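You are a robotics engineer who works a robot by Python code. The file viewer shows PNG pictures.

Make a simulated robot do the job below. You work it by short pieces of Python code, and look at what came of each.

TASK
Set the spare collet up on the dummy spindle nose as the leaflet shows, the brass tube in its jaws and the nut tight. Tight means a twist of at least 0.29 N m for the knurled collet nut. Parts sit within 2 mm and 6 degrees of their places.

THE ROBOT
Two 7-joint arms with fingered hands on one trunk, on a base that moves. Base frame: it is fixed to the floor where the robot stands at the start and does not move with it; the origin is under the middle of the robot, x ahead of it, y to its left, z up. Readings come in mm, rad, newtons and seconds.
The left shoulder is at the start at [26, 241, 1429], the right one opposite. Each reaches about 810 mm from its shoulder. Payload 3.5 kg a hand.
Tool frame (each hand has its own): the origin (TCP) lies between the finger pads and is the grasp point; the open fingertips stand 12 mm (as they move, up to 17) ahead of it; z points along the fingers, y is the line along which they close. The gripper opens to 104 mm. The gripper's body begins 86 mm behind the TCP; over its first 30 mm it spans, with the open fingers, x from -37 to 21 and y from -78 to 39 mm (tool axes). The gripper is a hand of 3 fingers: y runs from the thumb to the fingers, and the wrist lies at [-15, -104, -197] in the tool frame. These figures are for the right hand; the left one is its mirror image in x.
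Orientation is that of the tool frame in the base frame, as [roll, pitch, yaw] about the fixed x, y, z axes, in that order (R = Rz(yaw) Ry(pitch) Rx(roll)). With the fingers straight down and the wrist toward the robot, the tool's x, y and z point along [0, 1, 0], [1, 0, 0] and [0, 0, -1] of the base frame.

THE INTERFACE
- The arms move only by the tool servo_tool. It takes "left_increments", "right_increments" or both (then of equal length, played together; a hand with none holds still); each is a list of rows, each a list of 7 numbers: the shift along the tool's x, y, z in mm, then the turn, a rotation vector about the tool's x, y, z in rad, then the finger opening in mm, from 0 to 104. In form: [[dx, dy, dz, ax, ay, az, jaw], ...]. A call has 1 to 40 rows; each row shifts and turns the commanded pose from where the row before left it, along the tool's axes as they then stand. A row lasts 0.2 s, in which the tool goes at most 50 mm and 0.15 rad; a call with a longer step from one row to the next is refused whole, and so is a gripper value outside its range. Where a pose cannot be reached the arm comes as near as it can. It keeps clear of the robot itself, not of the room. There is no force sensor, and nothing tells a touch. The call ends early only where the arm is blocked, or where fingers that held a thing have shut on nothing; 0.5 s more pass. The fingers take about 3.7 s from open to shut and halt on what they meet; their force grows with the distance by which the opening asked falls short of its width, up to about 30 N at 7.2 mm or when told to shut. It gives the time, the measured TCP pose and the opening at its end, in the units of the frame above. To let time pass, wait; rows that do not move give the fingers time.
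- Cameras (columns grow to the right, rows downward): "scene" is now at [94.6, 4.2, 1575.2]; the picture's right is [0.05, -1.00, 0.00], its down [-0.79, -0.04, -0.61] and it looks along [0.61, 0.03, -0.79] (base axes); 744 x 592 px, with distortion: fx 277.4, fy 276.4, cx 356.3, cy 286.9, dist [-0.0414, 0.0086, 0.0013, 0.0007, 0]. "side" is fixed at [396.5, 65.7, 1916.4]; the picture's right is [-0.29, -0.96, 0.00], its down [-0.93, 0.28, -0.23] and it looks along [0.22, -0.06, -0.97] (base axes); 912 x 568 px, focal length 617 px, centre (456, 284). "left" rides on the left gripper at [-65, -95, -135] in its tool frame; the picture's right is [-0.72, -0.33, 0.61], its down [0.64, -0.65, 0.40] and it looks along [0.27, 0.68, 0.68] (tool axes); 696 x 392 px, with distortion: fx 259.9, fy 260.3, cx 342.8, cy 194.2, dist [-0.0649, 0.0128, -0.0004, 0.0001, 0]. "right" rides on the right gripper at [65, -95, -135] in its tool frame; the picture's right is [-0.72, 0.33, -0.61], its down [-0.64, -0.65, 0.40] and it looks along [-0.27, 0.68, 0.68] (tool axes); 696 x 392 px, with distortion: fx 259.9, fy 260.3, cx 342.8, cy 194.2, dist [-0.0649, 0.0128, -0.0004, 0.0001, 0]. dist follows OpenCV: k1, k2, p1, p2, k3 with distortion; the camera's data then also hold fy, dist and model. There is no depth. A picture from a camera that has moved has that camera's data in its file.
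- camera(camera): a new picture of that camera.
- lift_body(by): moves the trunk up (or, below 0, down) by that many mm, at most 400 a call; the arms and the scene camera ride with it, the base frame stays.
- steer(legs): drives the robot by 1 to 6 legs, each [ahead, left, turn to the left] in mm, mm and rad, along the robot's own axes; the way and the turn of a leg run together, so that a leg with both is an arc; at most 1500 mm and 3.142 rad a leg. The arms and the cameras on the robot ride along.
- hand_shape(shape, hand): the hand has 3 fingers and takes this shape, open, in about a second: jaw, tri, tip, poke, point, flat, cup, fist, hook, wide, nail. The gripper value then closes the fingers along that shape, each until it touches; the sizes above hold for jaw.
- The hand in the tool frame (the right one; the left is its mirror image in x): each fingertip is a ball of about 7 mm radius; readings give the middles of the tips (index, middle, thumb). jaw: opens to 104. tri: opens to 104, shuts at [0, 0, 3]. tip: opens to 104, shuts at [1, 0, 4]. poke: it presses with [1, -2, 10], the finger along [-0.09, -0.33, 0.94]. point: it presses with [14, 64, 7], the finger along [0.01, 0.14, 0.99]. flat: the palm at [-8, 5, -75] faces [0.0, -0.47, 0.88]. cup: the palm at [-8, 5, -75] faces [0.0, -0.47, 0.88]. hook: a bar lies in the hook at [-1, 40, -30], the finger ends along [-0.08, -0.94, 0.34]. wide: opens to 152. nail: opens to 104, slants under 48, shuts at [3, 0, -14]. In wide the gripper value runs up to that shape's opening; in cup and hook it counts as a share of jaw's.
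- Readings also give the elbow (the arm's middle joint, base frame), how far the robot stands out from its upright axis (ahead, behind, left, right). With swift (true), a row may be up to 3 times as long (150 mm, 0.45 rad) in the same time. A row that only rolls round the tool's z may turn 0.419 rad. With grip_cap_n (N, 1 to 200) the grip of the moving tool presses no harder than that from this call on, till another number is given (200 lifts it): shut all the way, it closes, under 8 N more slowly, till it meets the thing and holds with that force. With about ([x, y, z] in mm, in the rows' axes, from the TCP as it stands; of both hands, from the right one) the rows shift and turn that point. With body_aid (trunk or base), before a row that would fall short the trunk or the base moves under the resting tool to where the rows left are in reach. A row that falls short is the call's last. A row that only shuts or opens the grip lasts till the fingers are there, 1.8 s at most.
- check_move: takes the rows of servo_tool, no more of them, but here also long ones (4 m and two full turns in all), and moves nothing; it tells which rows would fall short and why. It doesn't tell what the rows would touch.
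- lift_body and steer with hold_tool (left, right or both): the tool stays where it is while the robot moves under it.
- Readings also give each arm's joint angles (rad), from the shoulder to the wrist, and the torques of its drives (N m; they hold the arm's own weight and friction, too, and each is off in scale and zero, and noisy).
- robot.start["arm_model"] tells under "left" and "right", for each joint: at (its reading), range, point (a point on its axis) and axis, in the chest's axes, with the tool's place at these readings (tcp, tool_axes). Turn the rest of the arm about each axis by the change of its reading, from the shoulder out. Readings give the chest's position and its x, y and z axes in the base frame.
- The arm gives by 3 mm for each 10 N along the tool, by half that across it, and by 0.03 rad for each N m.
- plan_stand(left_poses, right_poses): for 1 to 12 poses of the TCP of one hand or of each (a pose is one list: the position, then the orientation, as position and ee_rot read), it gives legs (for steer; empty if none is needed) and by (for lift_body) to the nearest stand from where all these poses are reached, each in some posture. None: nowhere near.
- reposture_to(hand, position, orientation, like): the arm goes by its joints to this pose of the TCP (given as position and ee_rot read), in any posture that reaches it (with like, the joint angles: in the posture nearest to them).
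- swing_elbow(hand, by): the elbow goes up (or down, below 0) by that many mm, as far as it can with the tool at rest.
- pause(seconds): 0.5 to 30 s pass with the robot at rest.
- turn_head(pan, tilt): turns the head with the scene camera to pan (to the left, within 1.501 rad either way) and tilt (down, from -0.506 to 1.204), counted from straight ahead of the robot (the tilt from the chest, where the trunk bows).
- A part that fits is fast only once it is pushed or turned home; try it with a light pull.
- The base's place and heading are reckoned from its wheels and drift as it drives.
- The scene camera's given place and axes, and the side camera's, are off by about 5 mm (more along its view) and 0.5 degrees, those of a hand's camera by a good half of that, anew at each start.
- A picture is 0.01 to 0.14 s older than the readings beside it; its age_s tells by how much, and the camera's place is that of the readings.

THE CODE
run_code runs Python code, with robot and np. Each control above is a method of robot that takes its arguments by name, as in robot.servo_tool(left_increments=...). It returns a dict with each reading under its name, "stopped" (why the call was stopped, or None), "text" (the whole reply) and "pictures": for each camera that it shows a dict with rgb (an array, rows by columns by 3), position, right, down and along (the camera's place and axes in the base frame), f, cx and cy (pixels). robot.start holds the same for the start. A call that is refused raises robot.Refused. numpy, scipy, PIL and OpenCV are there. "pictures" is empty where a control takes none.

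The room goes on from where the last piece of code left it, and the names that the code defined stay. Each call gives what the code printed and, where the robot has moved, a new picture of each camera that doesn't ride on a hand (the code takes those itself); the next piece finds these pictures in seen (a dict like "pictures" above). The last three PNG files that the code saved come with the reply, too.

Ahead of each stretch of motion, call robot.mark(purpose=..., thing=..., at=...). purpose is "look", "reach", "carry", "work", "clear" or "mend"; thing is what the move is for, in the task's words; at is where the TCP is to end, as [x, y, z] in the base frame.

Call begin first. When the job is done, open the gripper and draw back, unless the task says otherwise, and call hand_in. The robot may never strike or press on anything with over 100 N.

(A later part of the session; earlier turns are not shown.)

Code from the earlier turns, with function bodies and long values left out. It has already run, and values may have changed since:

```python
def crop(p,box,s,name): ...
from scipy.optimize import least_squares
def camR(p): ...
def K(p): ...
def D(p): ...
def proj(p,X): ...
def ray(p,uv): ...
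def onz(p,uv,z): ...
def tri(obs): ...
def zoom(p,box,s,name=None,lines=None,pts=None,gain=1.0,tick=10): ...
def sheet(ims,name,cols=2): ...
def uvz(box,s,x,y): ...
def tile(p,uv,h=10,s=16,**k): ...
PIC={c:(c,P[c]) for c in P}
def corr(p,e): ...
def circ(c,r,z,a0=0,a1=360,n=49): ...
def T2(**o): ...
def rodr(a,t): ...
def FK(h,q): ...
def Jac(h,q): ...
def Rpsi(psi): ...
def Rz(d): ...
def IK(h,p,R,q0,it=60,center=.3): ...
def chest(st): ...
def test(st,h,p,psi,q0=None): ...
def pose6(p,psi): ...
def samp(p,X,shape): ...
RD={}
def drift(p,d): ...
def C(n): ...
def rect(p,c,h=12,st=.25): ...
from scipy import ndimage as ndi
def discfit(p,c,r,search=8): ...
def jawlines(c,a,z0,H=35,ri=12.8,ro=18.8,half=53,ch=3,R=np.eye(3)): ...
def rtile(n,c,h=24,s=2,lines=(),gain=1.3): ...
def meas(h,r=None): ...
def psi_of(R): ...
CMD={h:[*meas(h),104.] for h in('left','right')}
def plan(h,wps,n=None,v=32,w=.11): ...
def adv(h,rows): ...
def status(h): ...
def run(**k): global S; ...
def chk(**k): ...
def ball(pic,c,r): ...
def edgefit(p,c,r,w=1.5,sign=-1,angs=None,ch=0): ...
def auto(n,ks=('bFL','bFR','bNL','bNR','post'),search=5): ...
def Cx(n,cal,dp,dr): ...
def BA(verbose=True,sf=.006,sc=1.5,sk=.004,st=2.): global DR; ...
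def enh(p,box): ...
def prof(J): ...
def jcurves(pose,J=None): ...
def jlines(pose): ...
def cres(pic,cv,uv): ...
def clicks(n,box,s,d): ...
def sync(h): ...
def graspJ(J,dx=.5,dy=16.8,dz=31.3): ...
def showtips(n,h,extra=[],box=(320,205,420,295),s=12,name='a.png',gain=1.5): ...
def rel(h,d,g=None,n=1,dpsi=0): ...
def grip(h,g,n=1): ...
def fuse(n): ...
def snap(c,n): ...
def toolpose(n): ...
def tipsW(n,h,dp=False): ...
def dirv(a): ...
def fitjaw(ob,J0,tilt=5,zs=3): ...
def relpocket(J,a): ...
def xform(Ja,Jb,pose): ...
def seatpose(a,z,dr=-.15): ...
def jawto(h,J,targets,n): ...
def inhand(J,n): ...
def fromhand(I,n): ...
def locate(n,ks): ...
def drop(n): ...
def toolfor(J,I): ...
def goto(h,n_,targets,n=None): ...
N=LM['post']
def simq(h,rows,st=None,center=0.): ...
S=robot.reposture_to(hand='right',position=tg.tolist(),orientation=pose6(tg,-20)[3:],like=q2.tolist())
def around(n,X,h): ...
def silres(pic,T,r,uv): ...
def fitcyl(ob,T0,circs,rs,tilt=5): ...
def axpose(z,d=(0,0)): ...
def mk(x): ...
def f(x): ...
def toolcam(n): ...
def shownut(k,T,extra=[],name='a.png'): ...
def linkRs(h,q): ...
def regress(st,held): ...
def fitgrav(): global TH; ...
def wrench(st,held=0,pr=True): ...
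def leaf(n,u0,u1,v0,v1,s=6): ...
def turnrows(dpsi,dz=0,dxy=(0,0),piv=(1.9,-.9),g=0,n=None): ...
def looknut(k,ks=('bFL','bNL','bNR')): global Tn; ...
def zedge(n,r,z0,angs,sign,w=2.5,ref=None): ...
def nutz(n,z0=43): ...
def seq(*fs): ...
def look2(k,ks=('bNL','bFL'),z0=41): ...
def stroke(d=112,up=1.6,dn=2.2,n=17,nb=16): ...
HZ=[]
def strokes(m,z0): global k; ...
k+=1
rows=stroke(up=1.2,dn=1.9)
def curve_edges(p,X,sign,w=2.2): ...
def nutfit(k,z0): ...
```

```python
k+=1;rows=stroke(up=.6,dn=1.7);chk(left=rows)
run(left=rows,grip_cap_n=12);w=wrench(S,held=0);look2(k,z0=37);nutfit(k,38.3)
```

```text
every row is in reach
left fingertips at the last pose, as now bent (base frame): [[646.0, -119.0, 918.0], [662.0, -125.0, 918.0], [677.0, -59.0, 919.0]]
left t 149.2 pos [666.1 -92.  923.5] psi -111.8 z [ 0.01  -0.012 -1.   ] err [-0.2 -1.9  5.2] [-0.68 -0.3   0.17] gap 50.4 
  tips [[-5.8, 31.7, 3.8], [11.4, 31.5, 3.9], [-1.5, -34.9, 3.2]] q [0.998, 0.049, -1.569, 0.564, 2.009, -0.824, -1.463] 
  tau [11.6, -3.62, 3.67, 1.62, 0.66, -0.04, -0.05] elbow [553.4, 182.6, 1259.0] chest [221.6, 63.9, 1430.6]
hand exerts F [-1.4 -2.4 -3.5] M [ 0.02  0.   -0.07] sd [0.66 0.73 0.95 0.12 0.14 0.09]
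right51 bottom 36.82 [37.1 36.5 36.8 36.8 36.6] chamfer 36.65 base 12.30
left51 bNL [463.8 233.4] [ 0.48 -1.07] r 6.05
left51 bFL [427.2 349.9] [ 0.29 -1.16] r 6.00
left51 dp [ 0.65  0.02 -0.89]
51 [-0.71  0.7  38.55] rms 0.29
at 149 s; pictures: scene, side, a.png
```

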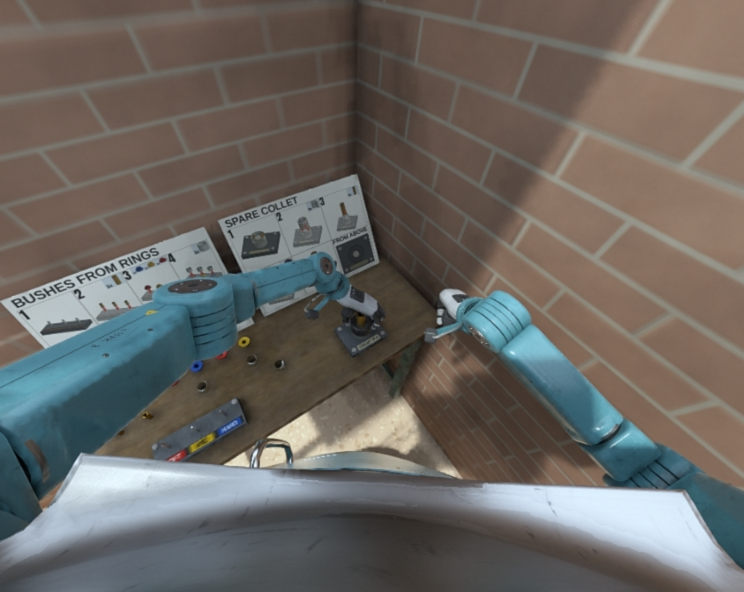

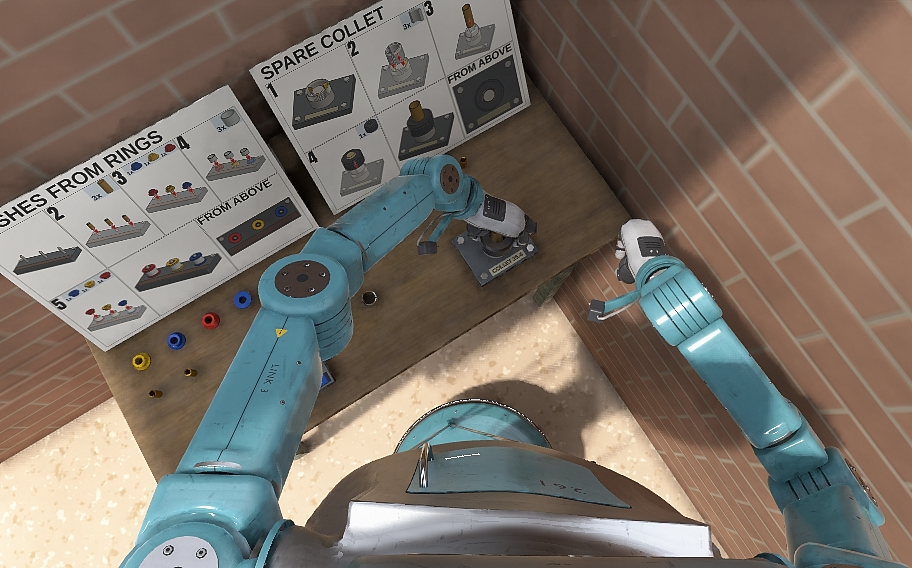

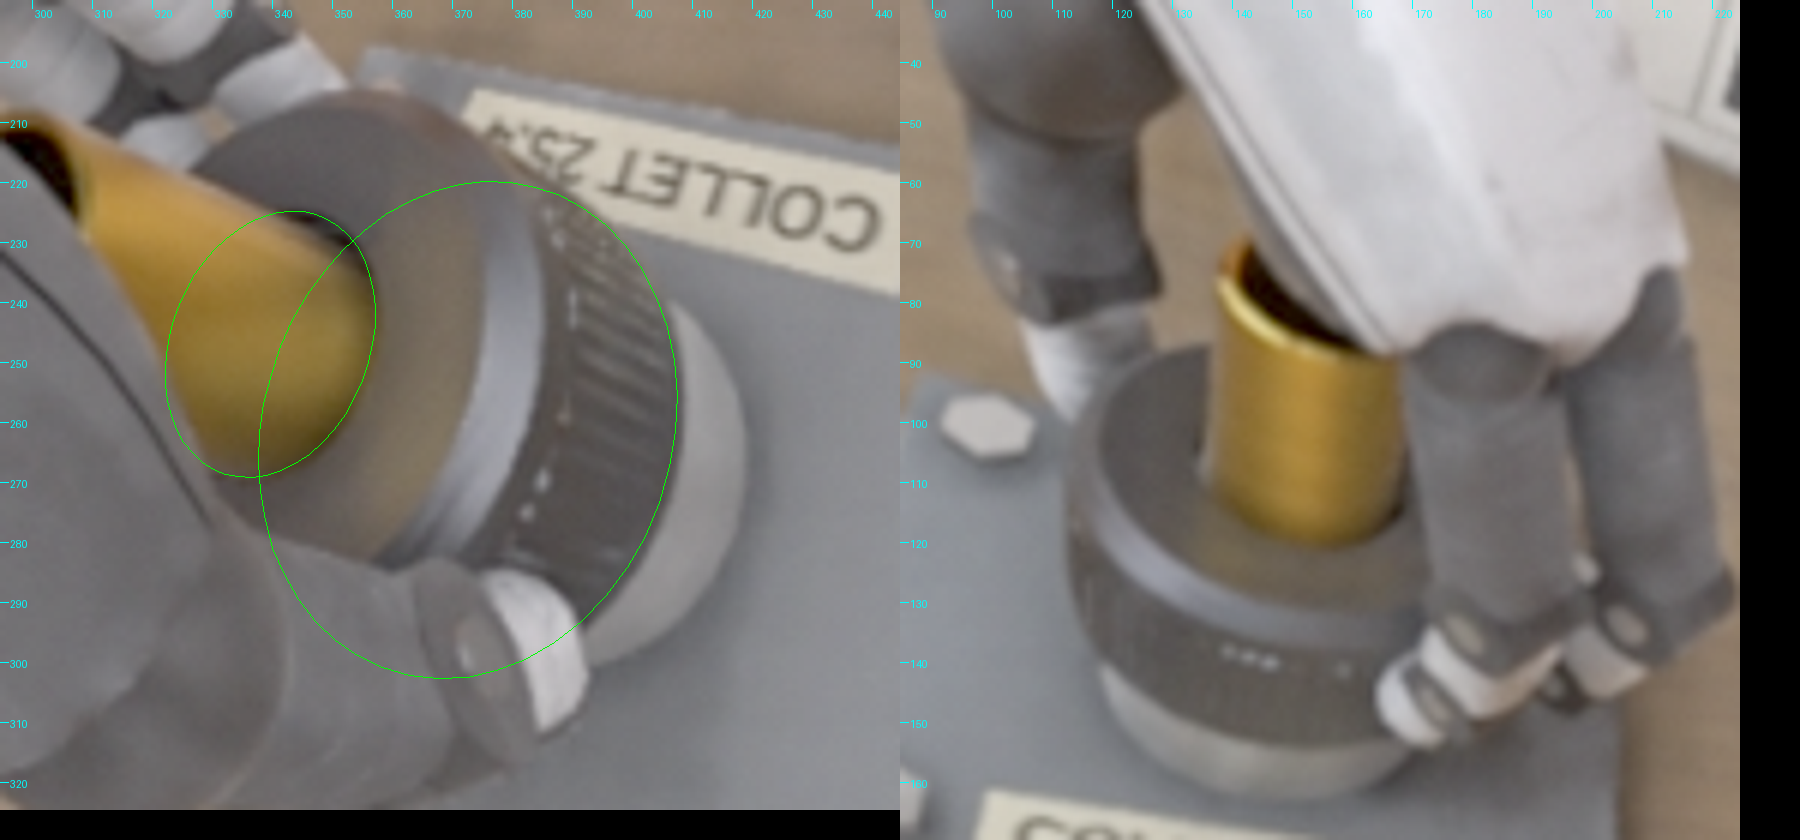

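```python
k+=1;rows=stroke(up=.4,dn=1.5);chk(left=rows)
run(left=rows,grip_cap_n=12);w=wrench(S,held=0);look2(k,z0=36.3);nutfit(k,37.8)
```

```text
every row is in reach
left fingertips at the last pose, as now bent (base frame): [[646.0, -119.0, 916.0], [662.0, -126.0, 916.0], [676.0, -59.0, 917.0]]
left t 158.7 pos [664.7 -90.7 920.6] psi -112.0 z [ 0.01  -0.012 -1.   ] err [-1.6 -0.6  3.4] [-0.68 -0.3   0.05] gap 49.9 
  tips [[-5.8, 31.7, 3.8], [11.4, 31.5, 3.9], [-1.5, -34.9, 3.2]] q [0.993, 0.051, -1.555, 0.565, 1.995, -0.826, -1.464] 
  tau [10.93, -2.88, 3.49, 1.55, 0.7, -0.34, 0.03] elbow [554.3, 182.4, 1260.3] chest [221.7, 64.0, 1429.9]
hand exerts F [-2.3 -0.6 -2.9] M [-0.07  0.03 -0.01] sd [0.66 0.73 0.95 0.12 0.14 0.09]
right52 bottom 36.22 [35.6 35.7 36.1 36.3 36.5] chamfer 36.10 base 12.30
left52 bNL [462.5 233.1] [-0.27  0.38] r 6.04
left52 bFL [426.  350.7] [-0.7   0.26] r 5.99
left52 dp [-0.62  0.04 -0.38]
52 [-0.71  0.64 37.79] rms 0.30
at 159 s; pictures: scene, side, a.png
```

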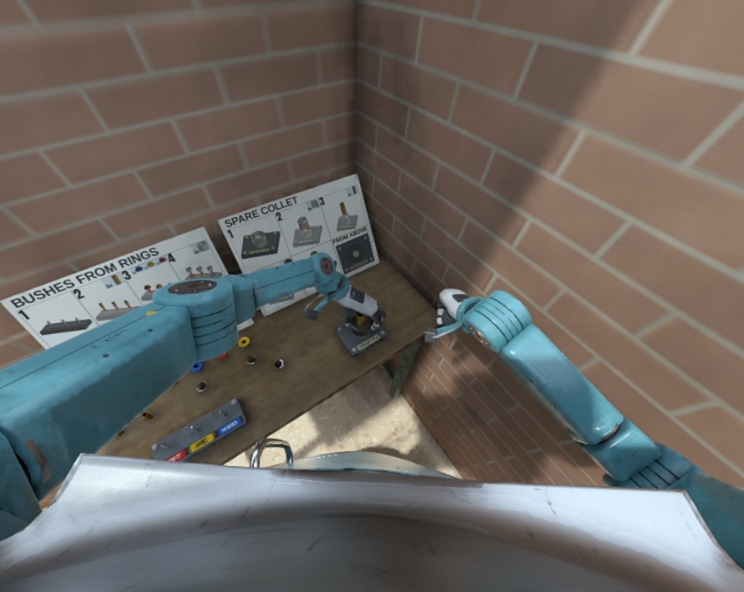

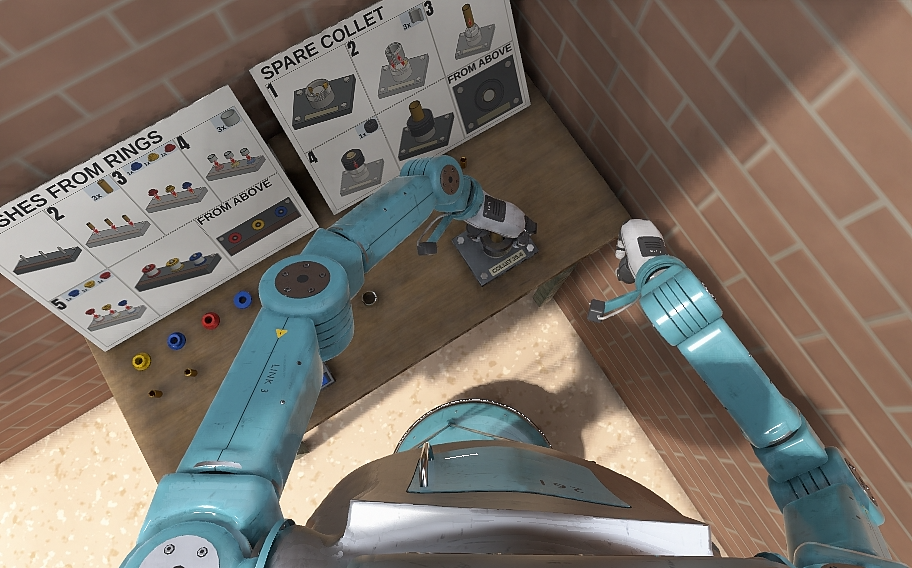

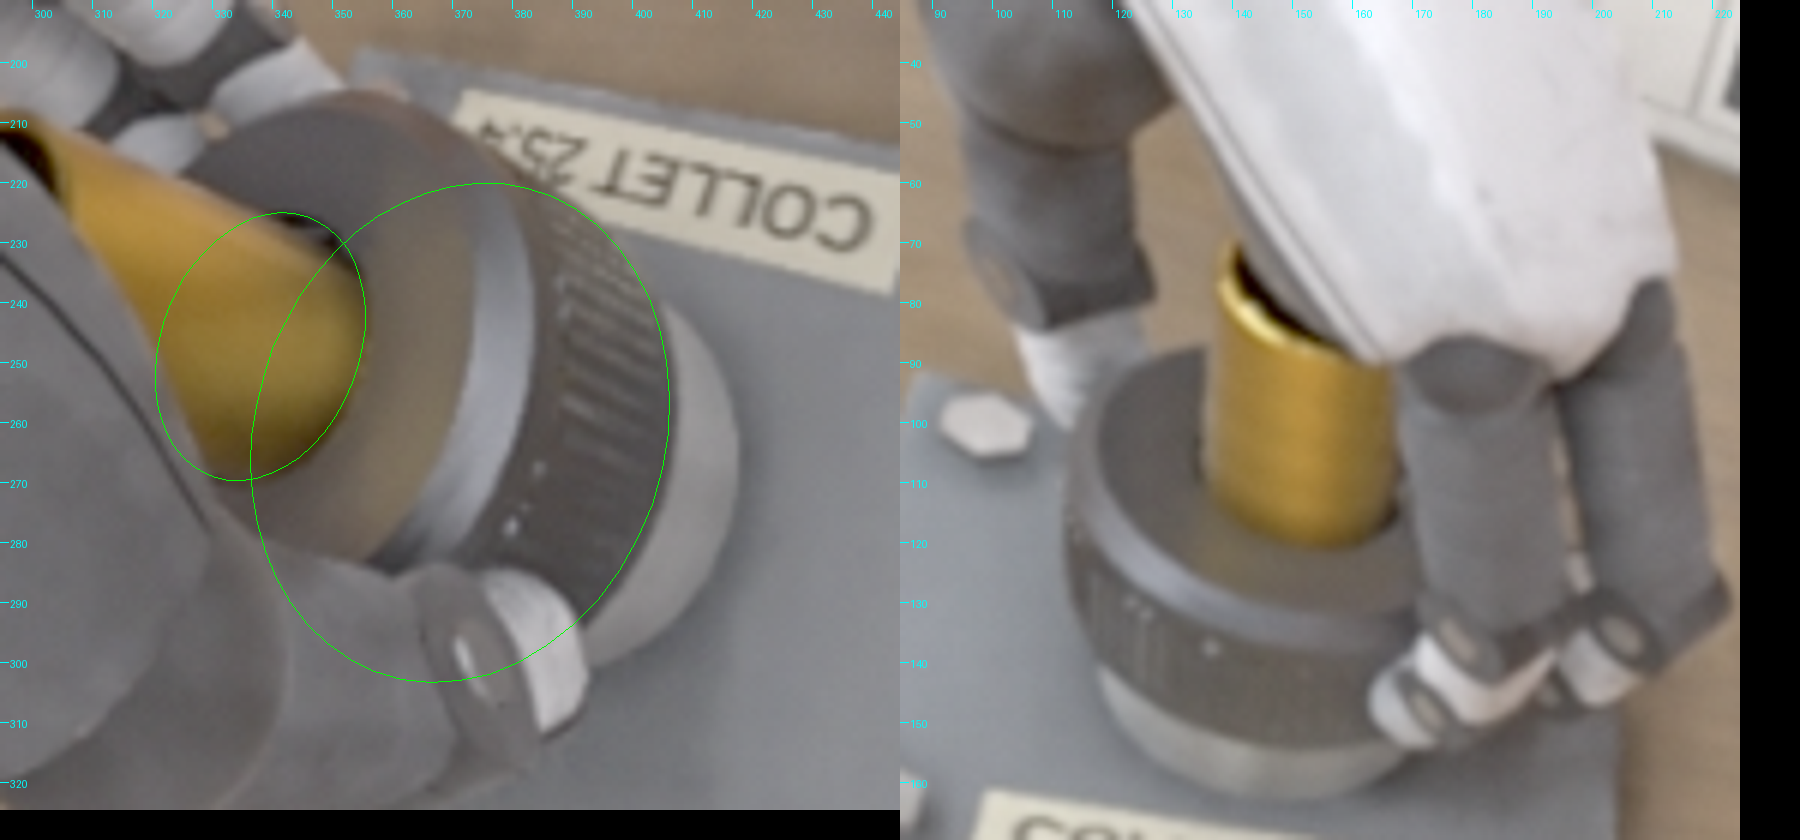

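```python
k+=1;rows=stroke(up=.6,dn=1.2);chk(left=rows)
run(left=rows,grip_cap_n=12);w=wrench(S,held=0);look2(k,z0=35.6);nutfit(k,37.2)
```

```text
every row is in reach
left fingertips at the last pose, as now bent (base frame): [[646.0, -119.0, 915.0], [661.0, -126.0, 916.0], [676.0, -59.0, 916.0]]
left t 168.2 pos [664.4 -90.9 919.8] psi -112.2 z [ 0.007 -0.009 -1.   ] err [-1.9 -0.8  3.2] [-0.49 -0.13 -0.18] gap 50.5 
  tips [[-5.8, 31.7, 3.8], [11.9, 32.1, 3.8], [-1.5, -34.9, 3.2]] q [0.986, 0.03, -1.529, 0.522, 1.983, -0.846, -1.487] 
  tau [12.44, -4.43, 3.69, 1.82, 0.91, -0.22, -0.01] elbow [550.0, 176.8, 1256.2] chest [221.8, 64.3, 1430.4]
hand exerts F [-2.  -2.3 -1.5] M [ 0.04  0.02 -0.09] sd [0.66 0.72 0.96 0.12 0.15 0.09]
right53 bottom 35.38 [35.  35.  35.4 35.1 35.6] chamfer 35.35 base 12.22
left53 bNL [461.  232.1] [-0.66 -0.59] r 6.06
left53 bFL [424.6 350.2] [-0.96 -0.59] r 5.98
left53 dp [-0.22  0.64 -0.71]
53 [-0.75  0.67 37.25] rms 0.29
at 168 s; pictures: scene, side, a.png
```

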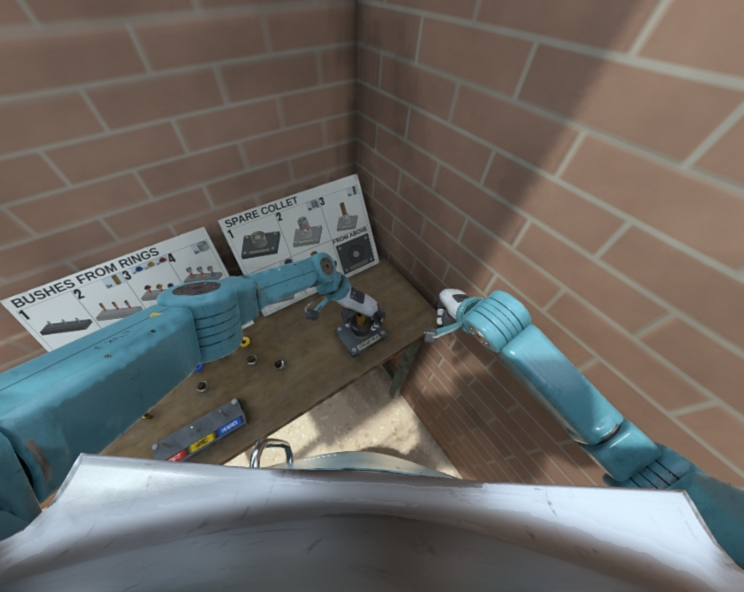

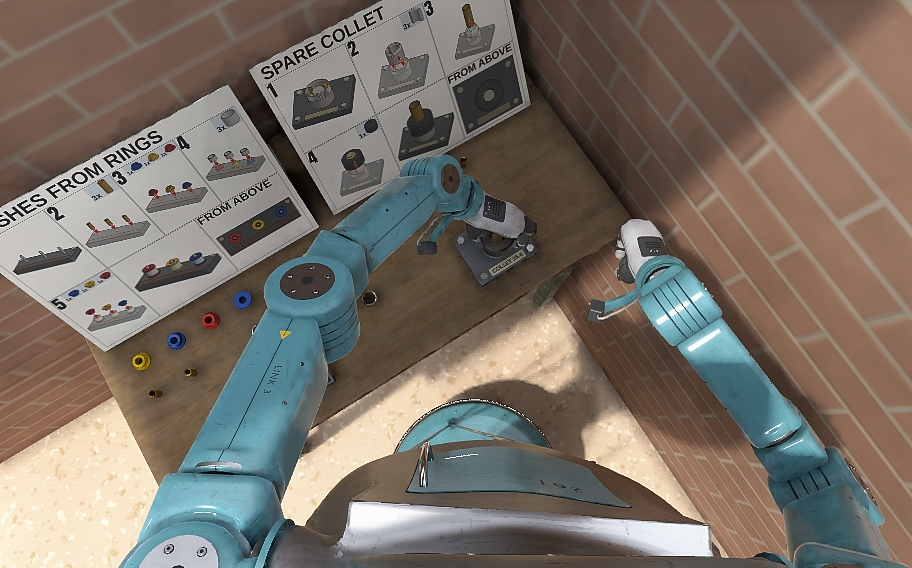

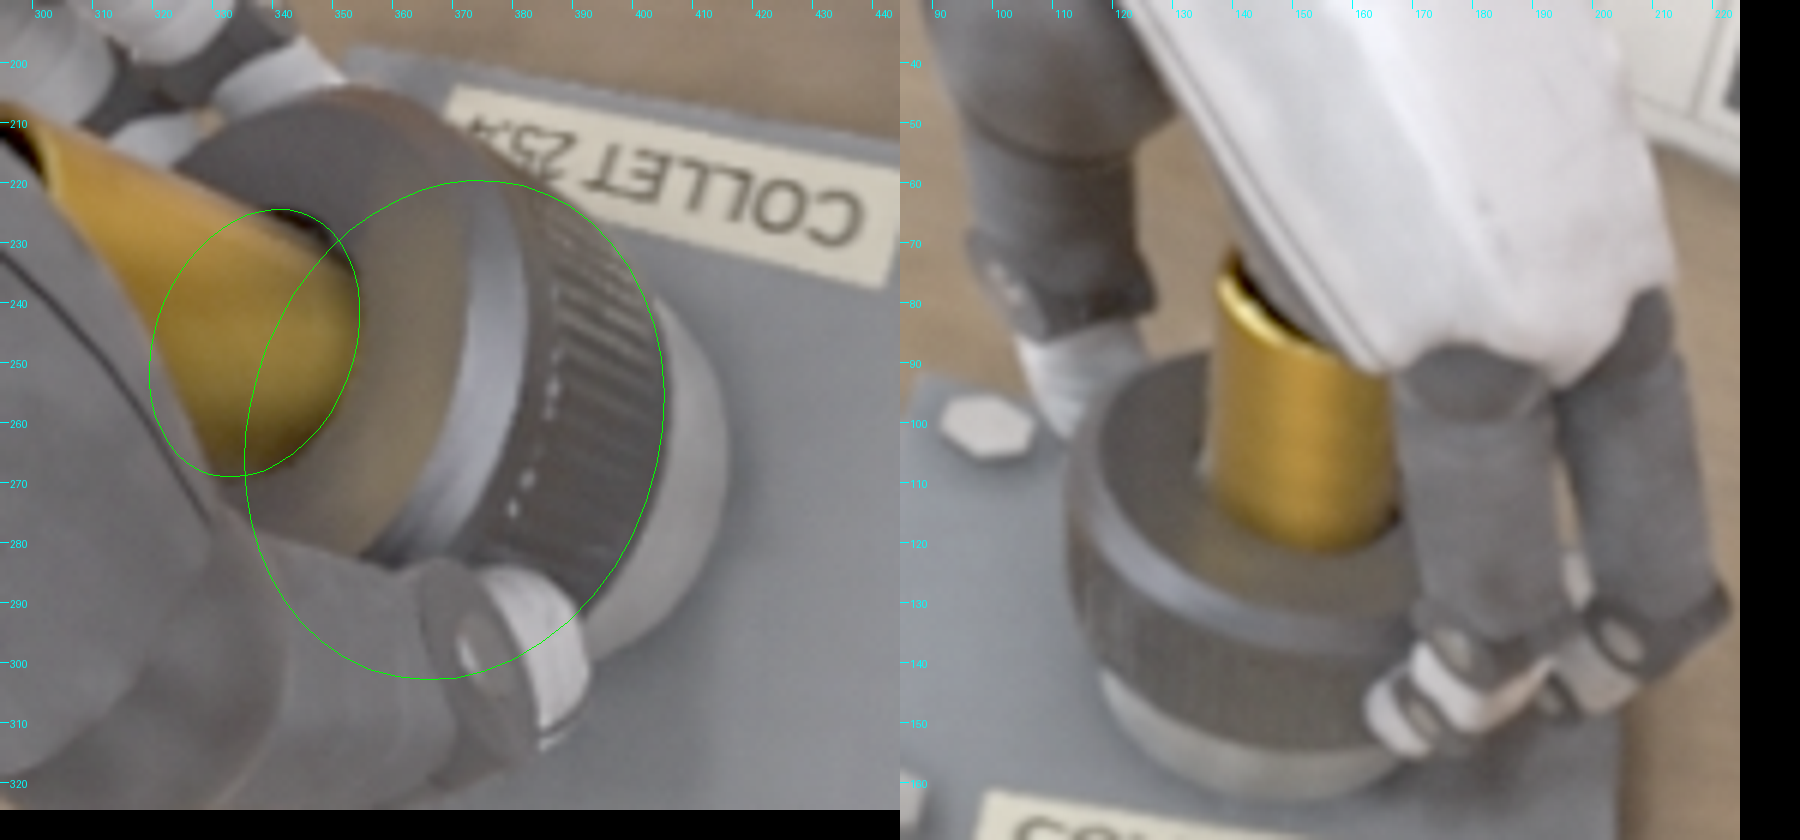

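```python
def psi(): return np.degrees(np.arctan2(CMD['left'][1][1,1],CMD['left'][1][0,1]))
def stroke2(up=1.3,dxy=(0,0),cap=12):
    rows=seq(lambda:grip('left',69),lambda:turnrows(-psi(),dz=up,dxy=dxy,g=69,n=16),lambda:grip('left',0),lambda:turnrows(-60,dz=-.9,n=9))
    chk(left=rows);run(left=rows,grip_cap_n=cap);w=wrench(S)
    if abs(w[5])<.25:
        run(left=turnrows(-52,dz=-.3,n=8));w=wrench(S)
    return w
k+=1;w=stroke2(dxy=(.5,0));look2(k,z0=35)
if psi()<-100: nutfit(k,36.6)
```

```text
every row is in reach
left fingertips at the last pose, as now bent (base frame): [[676.0, -124.0, 916.0], [691.0, -115.0, 916.0], [647.0, -64.0, 917.0]]
left t 176.0 pos [665.4 -93.1 920. ] psi -59.9 z [ 0.01   0.001 -1.   ] err [-2.3 -1.4  3. ] [-0.17 -0.38  0.14] gap 50.3 
  tips [[-5.8, 31.7, 3.8], [11.5, 32.7, 4.5], [0.2, -34.2, 2.6]] q [0.986, 0.251, -1.728, 1.182, 0.606, -0.546, 0.756] 
  tau [13.23, -1.72, 5.28, 1.2, -0.1, 0.64, -0.08] elbow [569.5, 239.5, 1258.8] chest [221.6, 64.1, 1430.0]
hand exerts F [ 1.1 -1.  -1.5] M [-0.    0.05 -0.1 ] sd [0.77 1.08 1.29 0.12 0.13 0.09]
left t 178.0 pos [664.4 -92.6 920. ] psi -112.1 z [ 0.01  -0.004 -1.   ] err [-2.4 -2.5  3.3] [-0.18 -0.32 -0.06] gap 49.8 
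  tips [[-5.8, 30.8, 3.9], [10.8, 32.7, 4.0], [-1.1, -35.3, 3.1]] q [0.991, 0.037, -1.548, 0.541, 1.986, -0.834, -1.47] 
  tau [13.81, -4.01, 4.31, 1.76, 0.78, 0.32, -0.17] elbow [554.3, 179.1, 1259.8] chest [221.4, 64.1, 1430.1]
hand exerts F [ 0.3 -3.3 -1. ] M [ 0.04  0.   -0.17] sd [0.66 0.73 0.96 0.12 0.14 0.09]
right54 bottom 35.07 [34.8 34.9 34.9 35.8 35.8] chamfer 35.05 base 12.45
left54 bNL [461.9 232.4] [-0.48 -1.08] r 6.06
left54 bFL [425.3 350.2] [-0.71 -1.34] r 5.99
left54 dp [ 0.2   0.71 -1.08]
54 [-0.81  0.66 36.79] rms 0.31
at 178 s; pictures: scene, side, a.png
```

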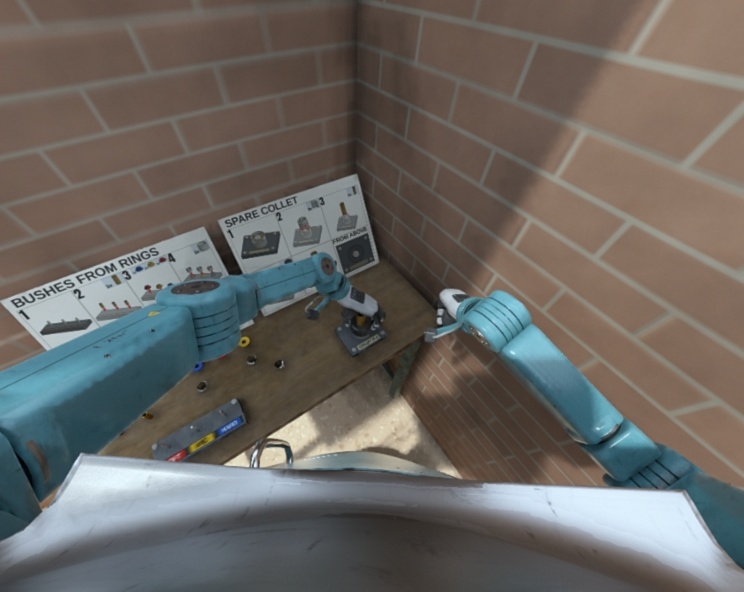

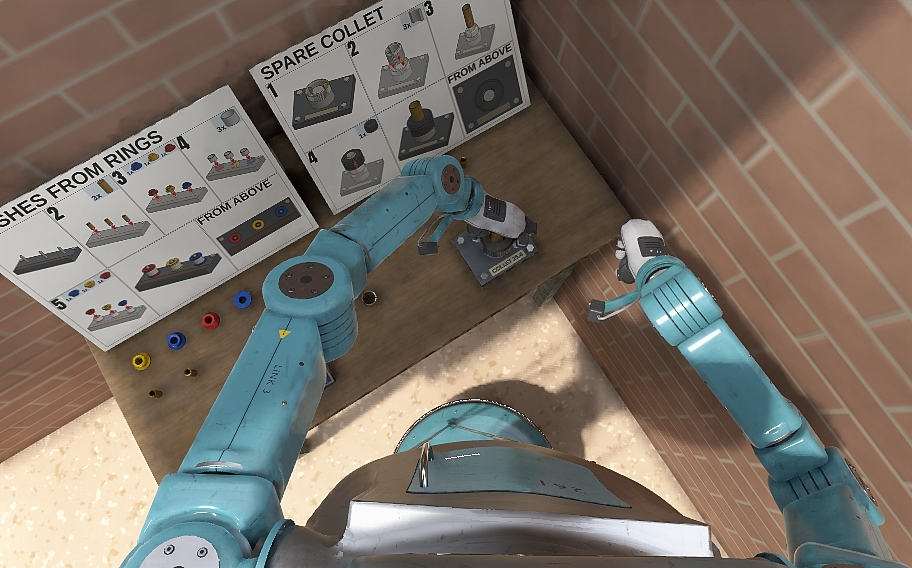

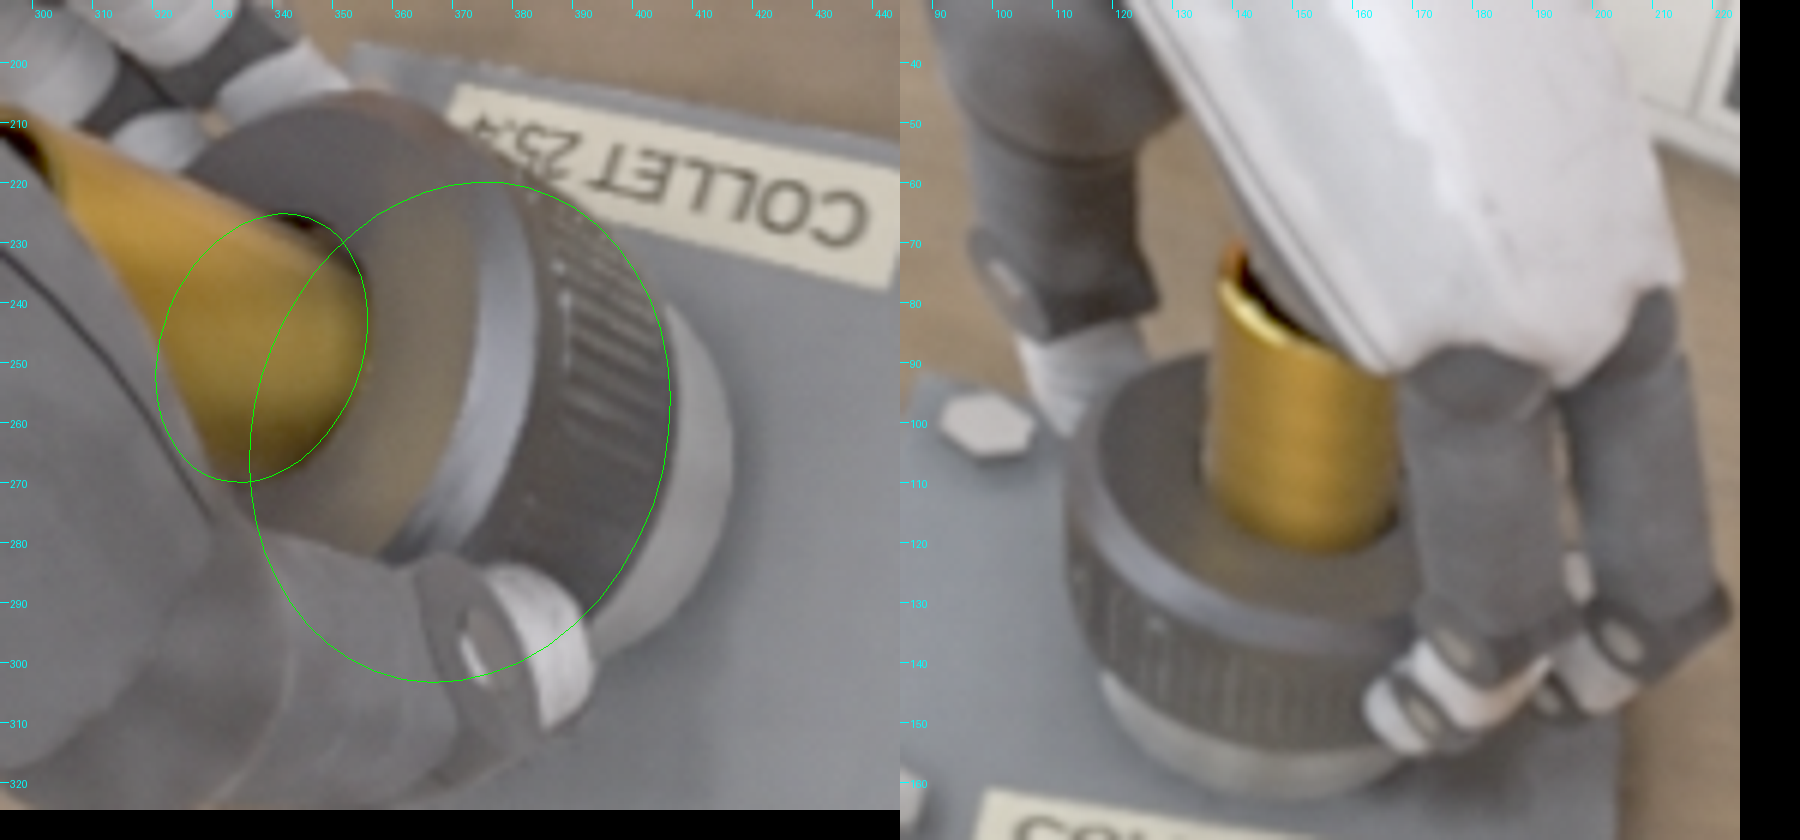

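```python
k+=1
rows=seq(lambda:grip('left',69),lambda:turnrows(-psi(),dz=.8,g=69,n=16),lambda:grip('left',0),lambda:turnrows(-45,dz=-.9,n=7))
chk(left=rows);run(left=rows,grip_cap_n=14);w=wrench(S)
snap('left','left%d'%k);snap('right','right%d'%k);nutz('right%d'%k,35)
sheet([zoom(C('left%d'%k),(295,190,445,325),6,gain=1.8),zoom(C('right%d'%k),(85,30,225,170),6,gain=1.6)],'a.png')
```

```text
every row is in reach
left fingertips at the last pose, as now bent (base frame): [[683.0, -120.0, 916.0], [695.0, -109.0, 916.0], [640.0, -70.0, 917.0]]
left t 185.9 pos [ 658.9 -101.4  920.9] psi -45.3 z [ 0.002 -0.009 -1.   ] err [-9.3 -9.4  4.3] [-0.76  0.03 -0.31] gap 46.8 
  tips [[-7.1, 27.2, 2.9], [10.3, 32.6, 4.0], [-5.2, -31.6, 3.1]] q [0.913, 0.216, -1.642, 1.216, 0.368, -0.747, 1.087] 
  tau [14.23, 4.06, 4.44, -1.66, -0.92, -1.33, -0.63] elbow [557.3, 232.8, 1240.8] chest [220.4, 62.4, 1428.8]
hand exerts F [5.3 7.7 0.2] M [ 0.03  0.06 -0.36] sd [0.76 1.06 1.24 0.13 0.12 0.08]
right55 bottom 36.05 [35.2 35.6 35.9 36.3 36.6] chamfer 35.65 base 13.07
at 186 s; pictures: scene, side, a.png
```

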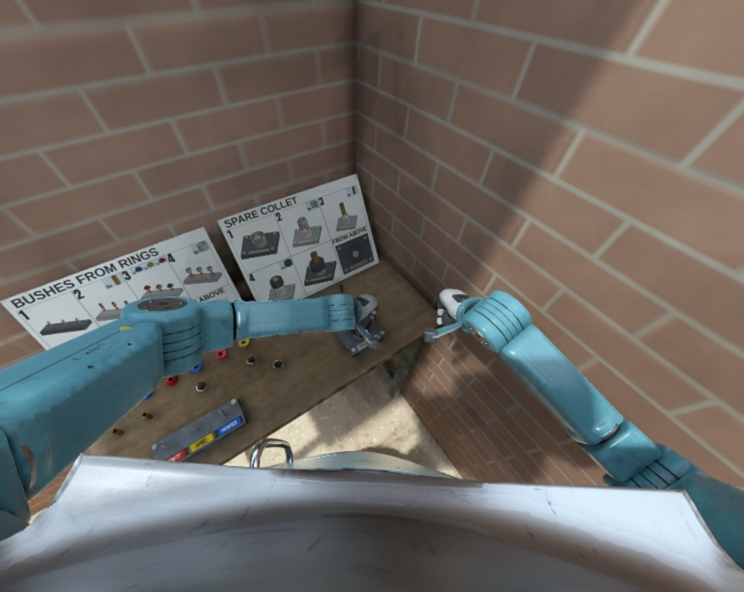

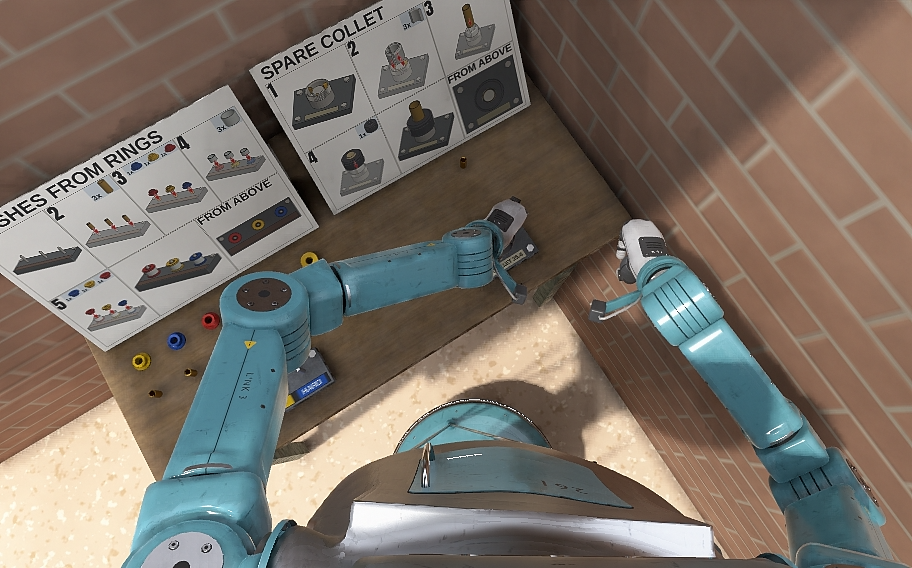

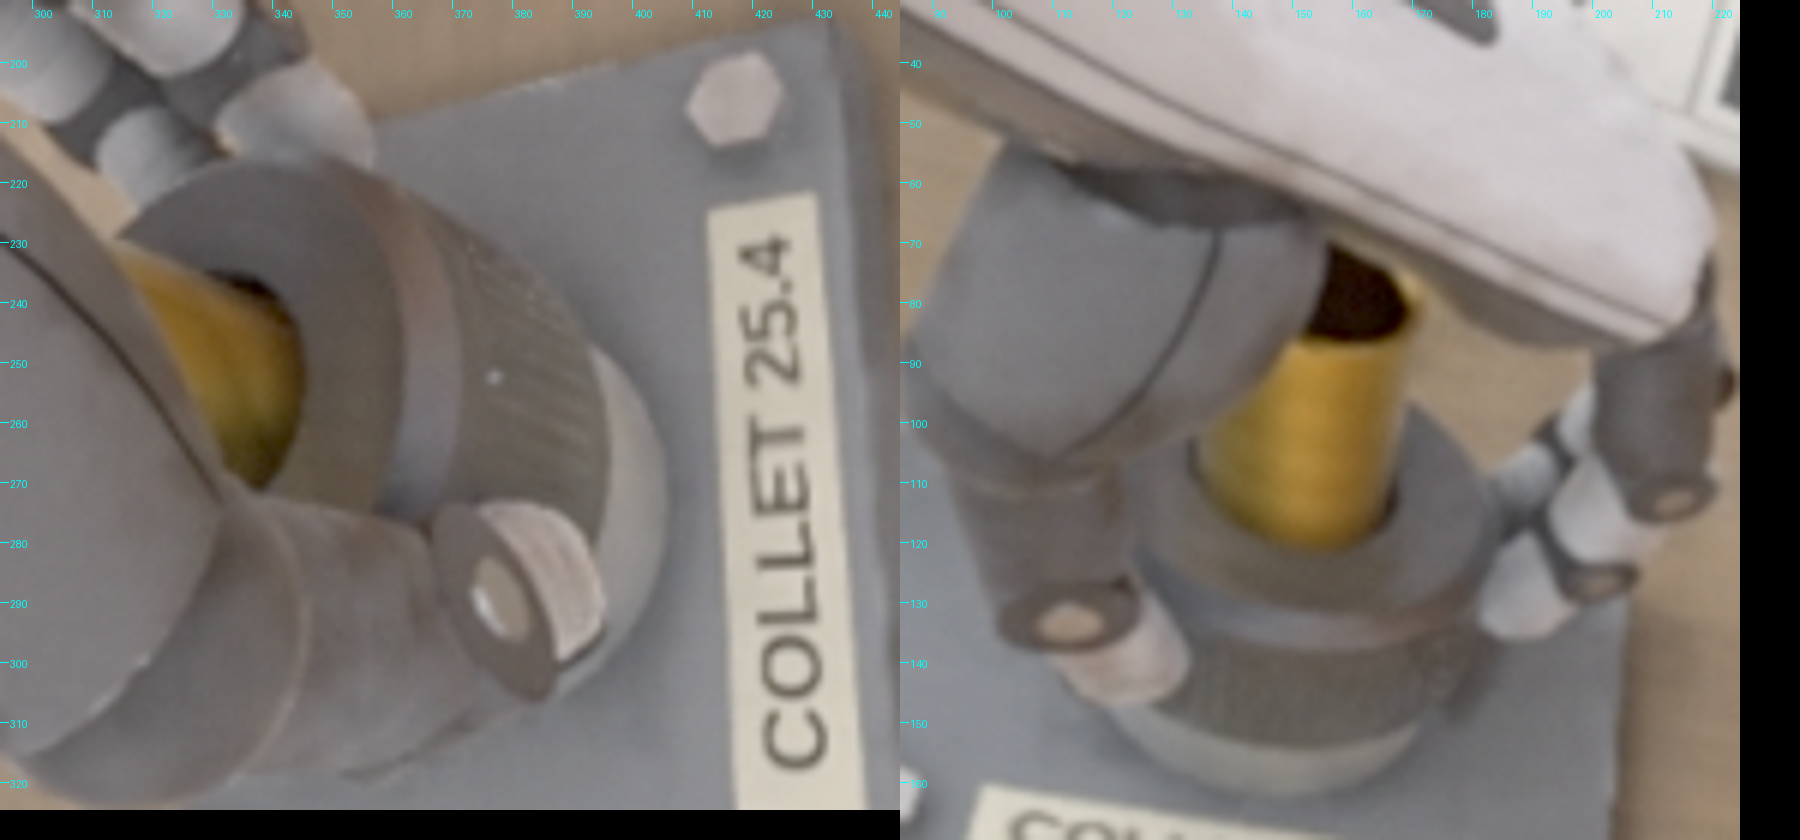

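```python
print(S['text'][-700:]);print(S['stopped'])
r=robot.camera(camera='side');print([x for x in r if x!='pictures'])
PIC['side55']=('side',r['pictures']['side']);RD['side55']={k_:v for k_,v in S.items() if k_!='pictures'}
a=PIC['side37'][1];b=PIC['side55'][1]
sheet([zoom(a,(440,190,560,310),7,gain=1.4),zoom(b,(440,190,560,310),7,gain=1.4)],'a.png')
sheet([zoom(PIC['right54'][1],(0,0,400,300),2.3),zoom(PIC['right55'][1],(0,0,400,300),2.3)],'b.png')
zoom(PIC['left55'][1],(0,0,696,392),2,'c.png')
```

```text
38.2, 1035.2]
right_ee_rot: [-3.14, -0.003, 1.215]
right_finger_gap: 13.4
right_shape: tip
right_fingertips: [[0.8, 13.6, 4.0], [-9.1, -3.7, -47.1], [-0.1, -14.4, 3.1]]
right_joint angles: [0.246, 0.499, -0.635, 2.049, 0.119, -1.417, 0.759]
right_joint torques: [7.99, 1.59, 3.89, 4.16, -0.29, 0.55, -0.03]
right_elbow: [190.2, -317.9, 1170.1]
left joints allow a turn about the tool's z of: [0.349, -1.222]
trunk travel left (down, up): [-523.0, 231.0]
robot x, y, heading: [218.5, 64.4, -0.359]
stands out: [543.0, 240.0, 342.0, 444.0]
chest position: [220.4, 62.4, 1428.8]
chest axes: [[0.9363, -0.3507, -0.0167], [0.3508, 0.9365, 0.0011], [0.0153, -0.0069, 0.9999]]
head pan, tilt: [0.054, 0.916]
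None
['stopped', 'text', 'taken']
at 186 s; pictures: a.png, b.png, c.png
```

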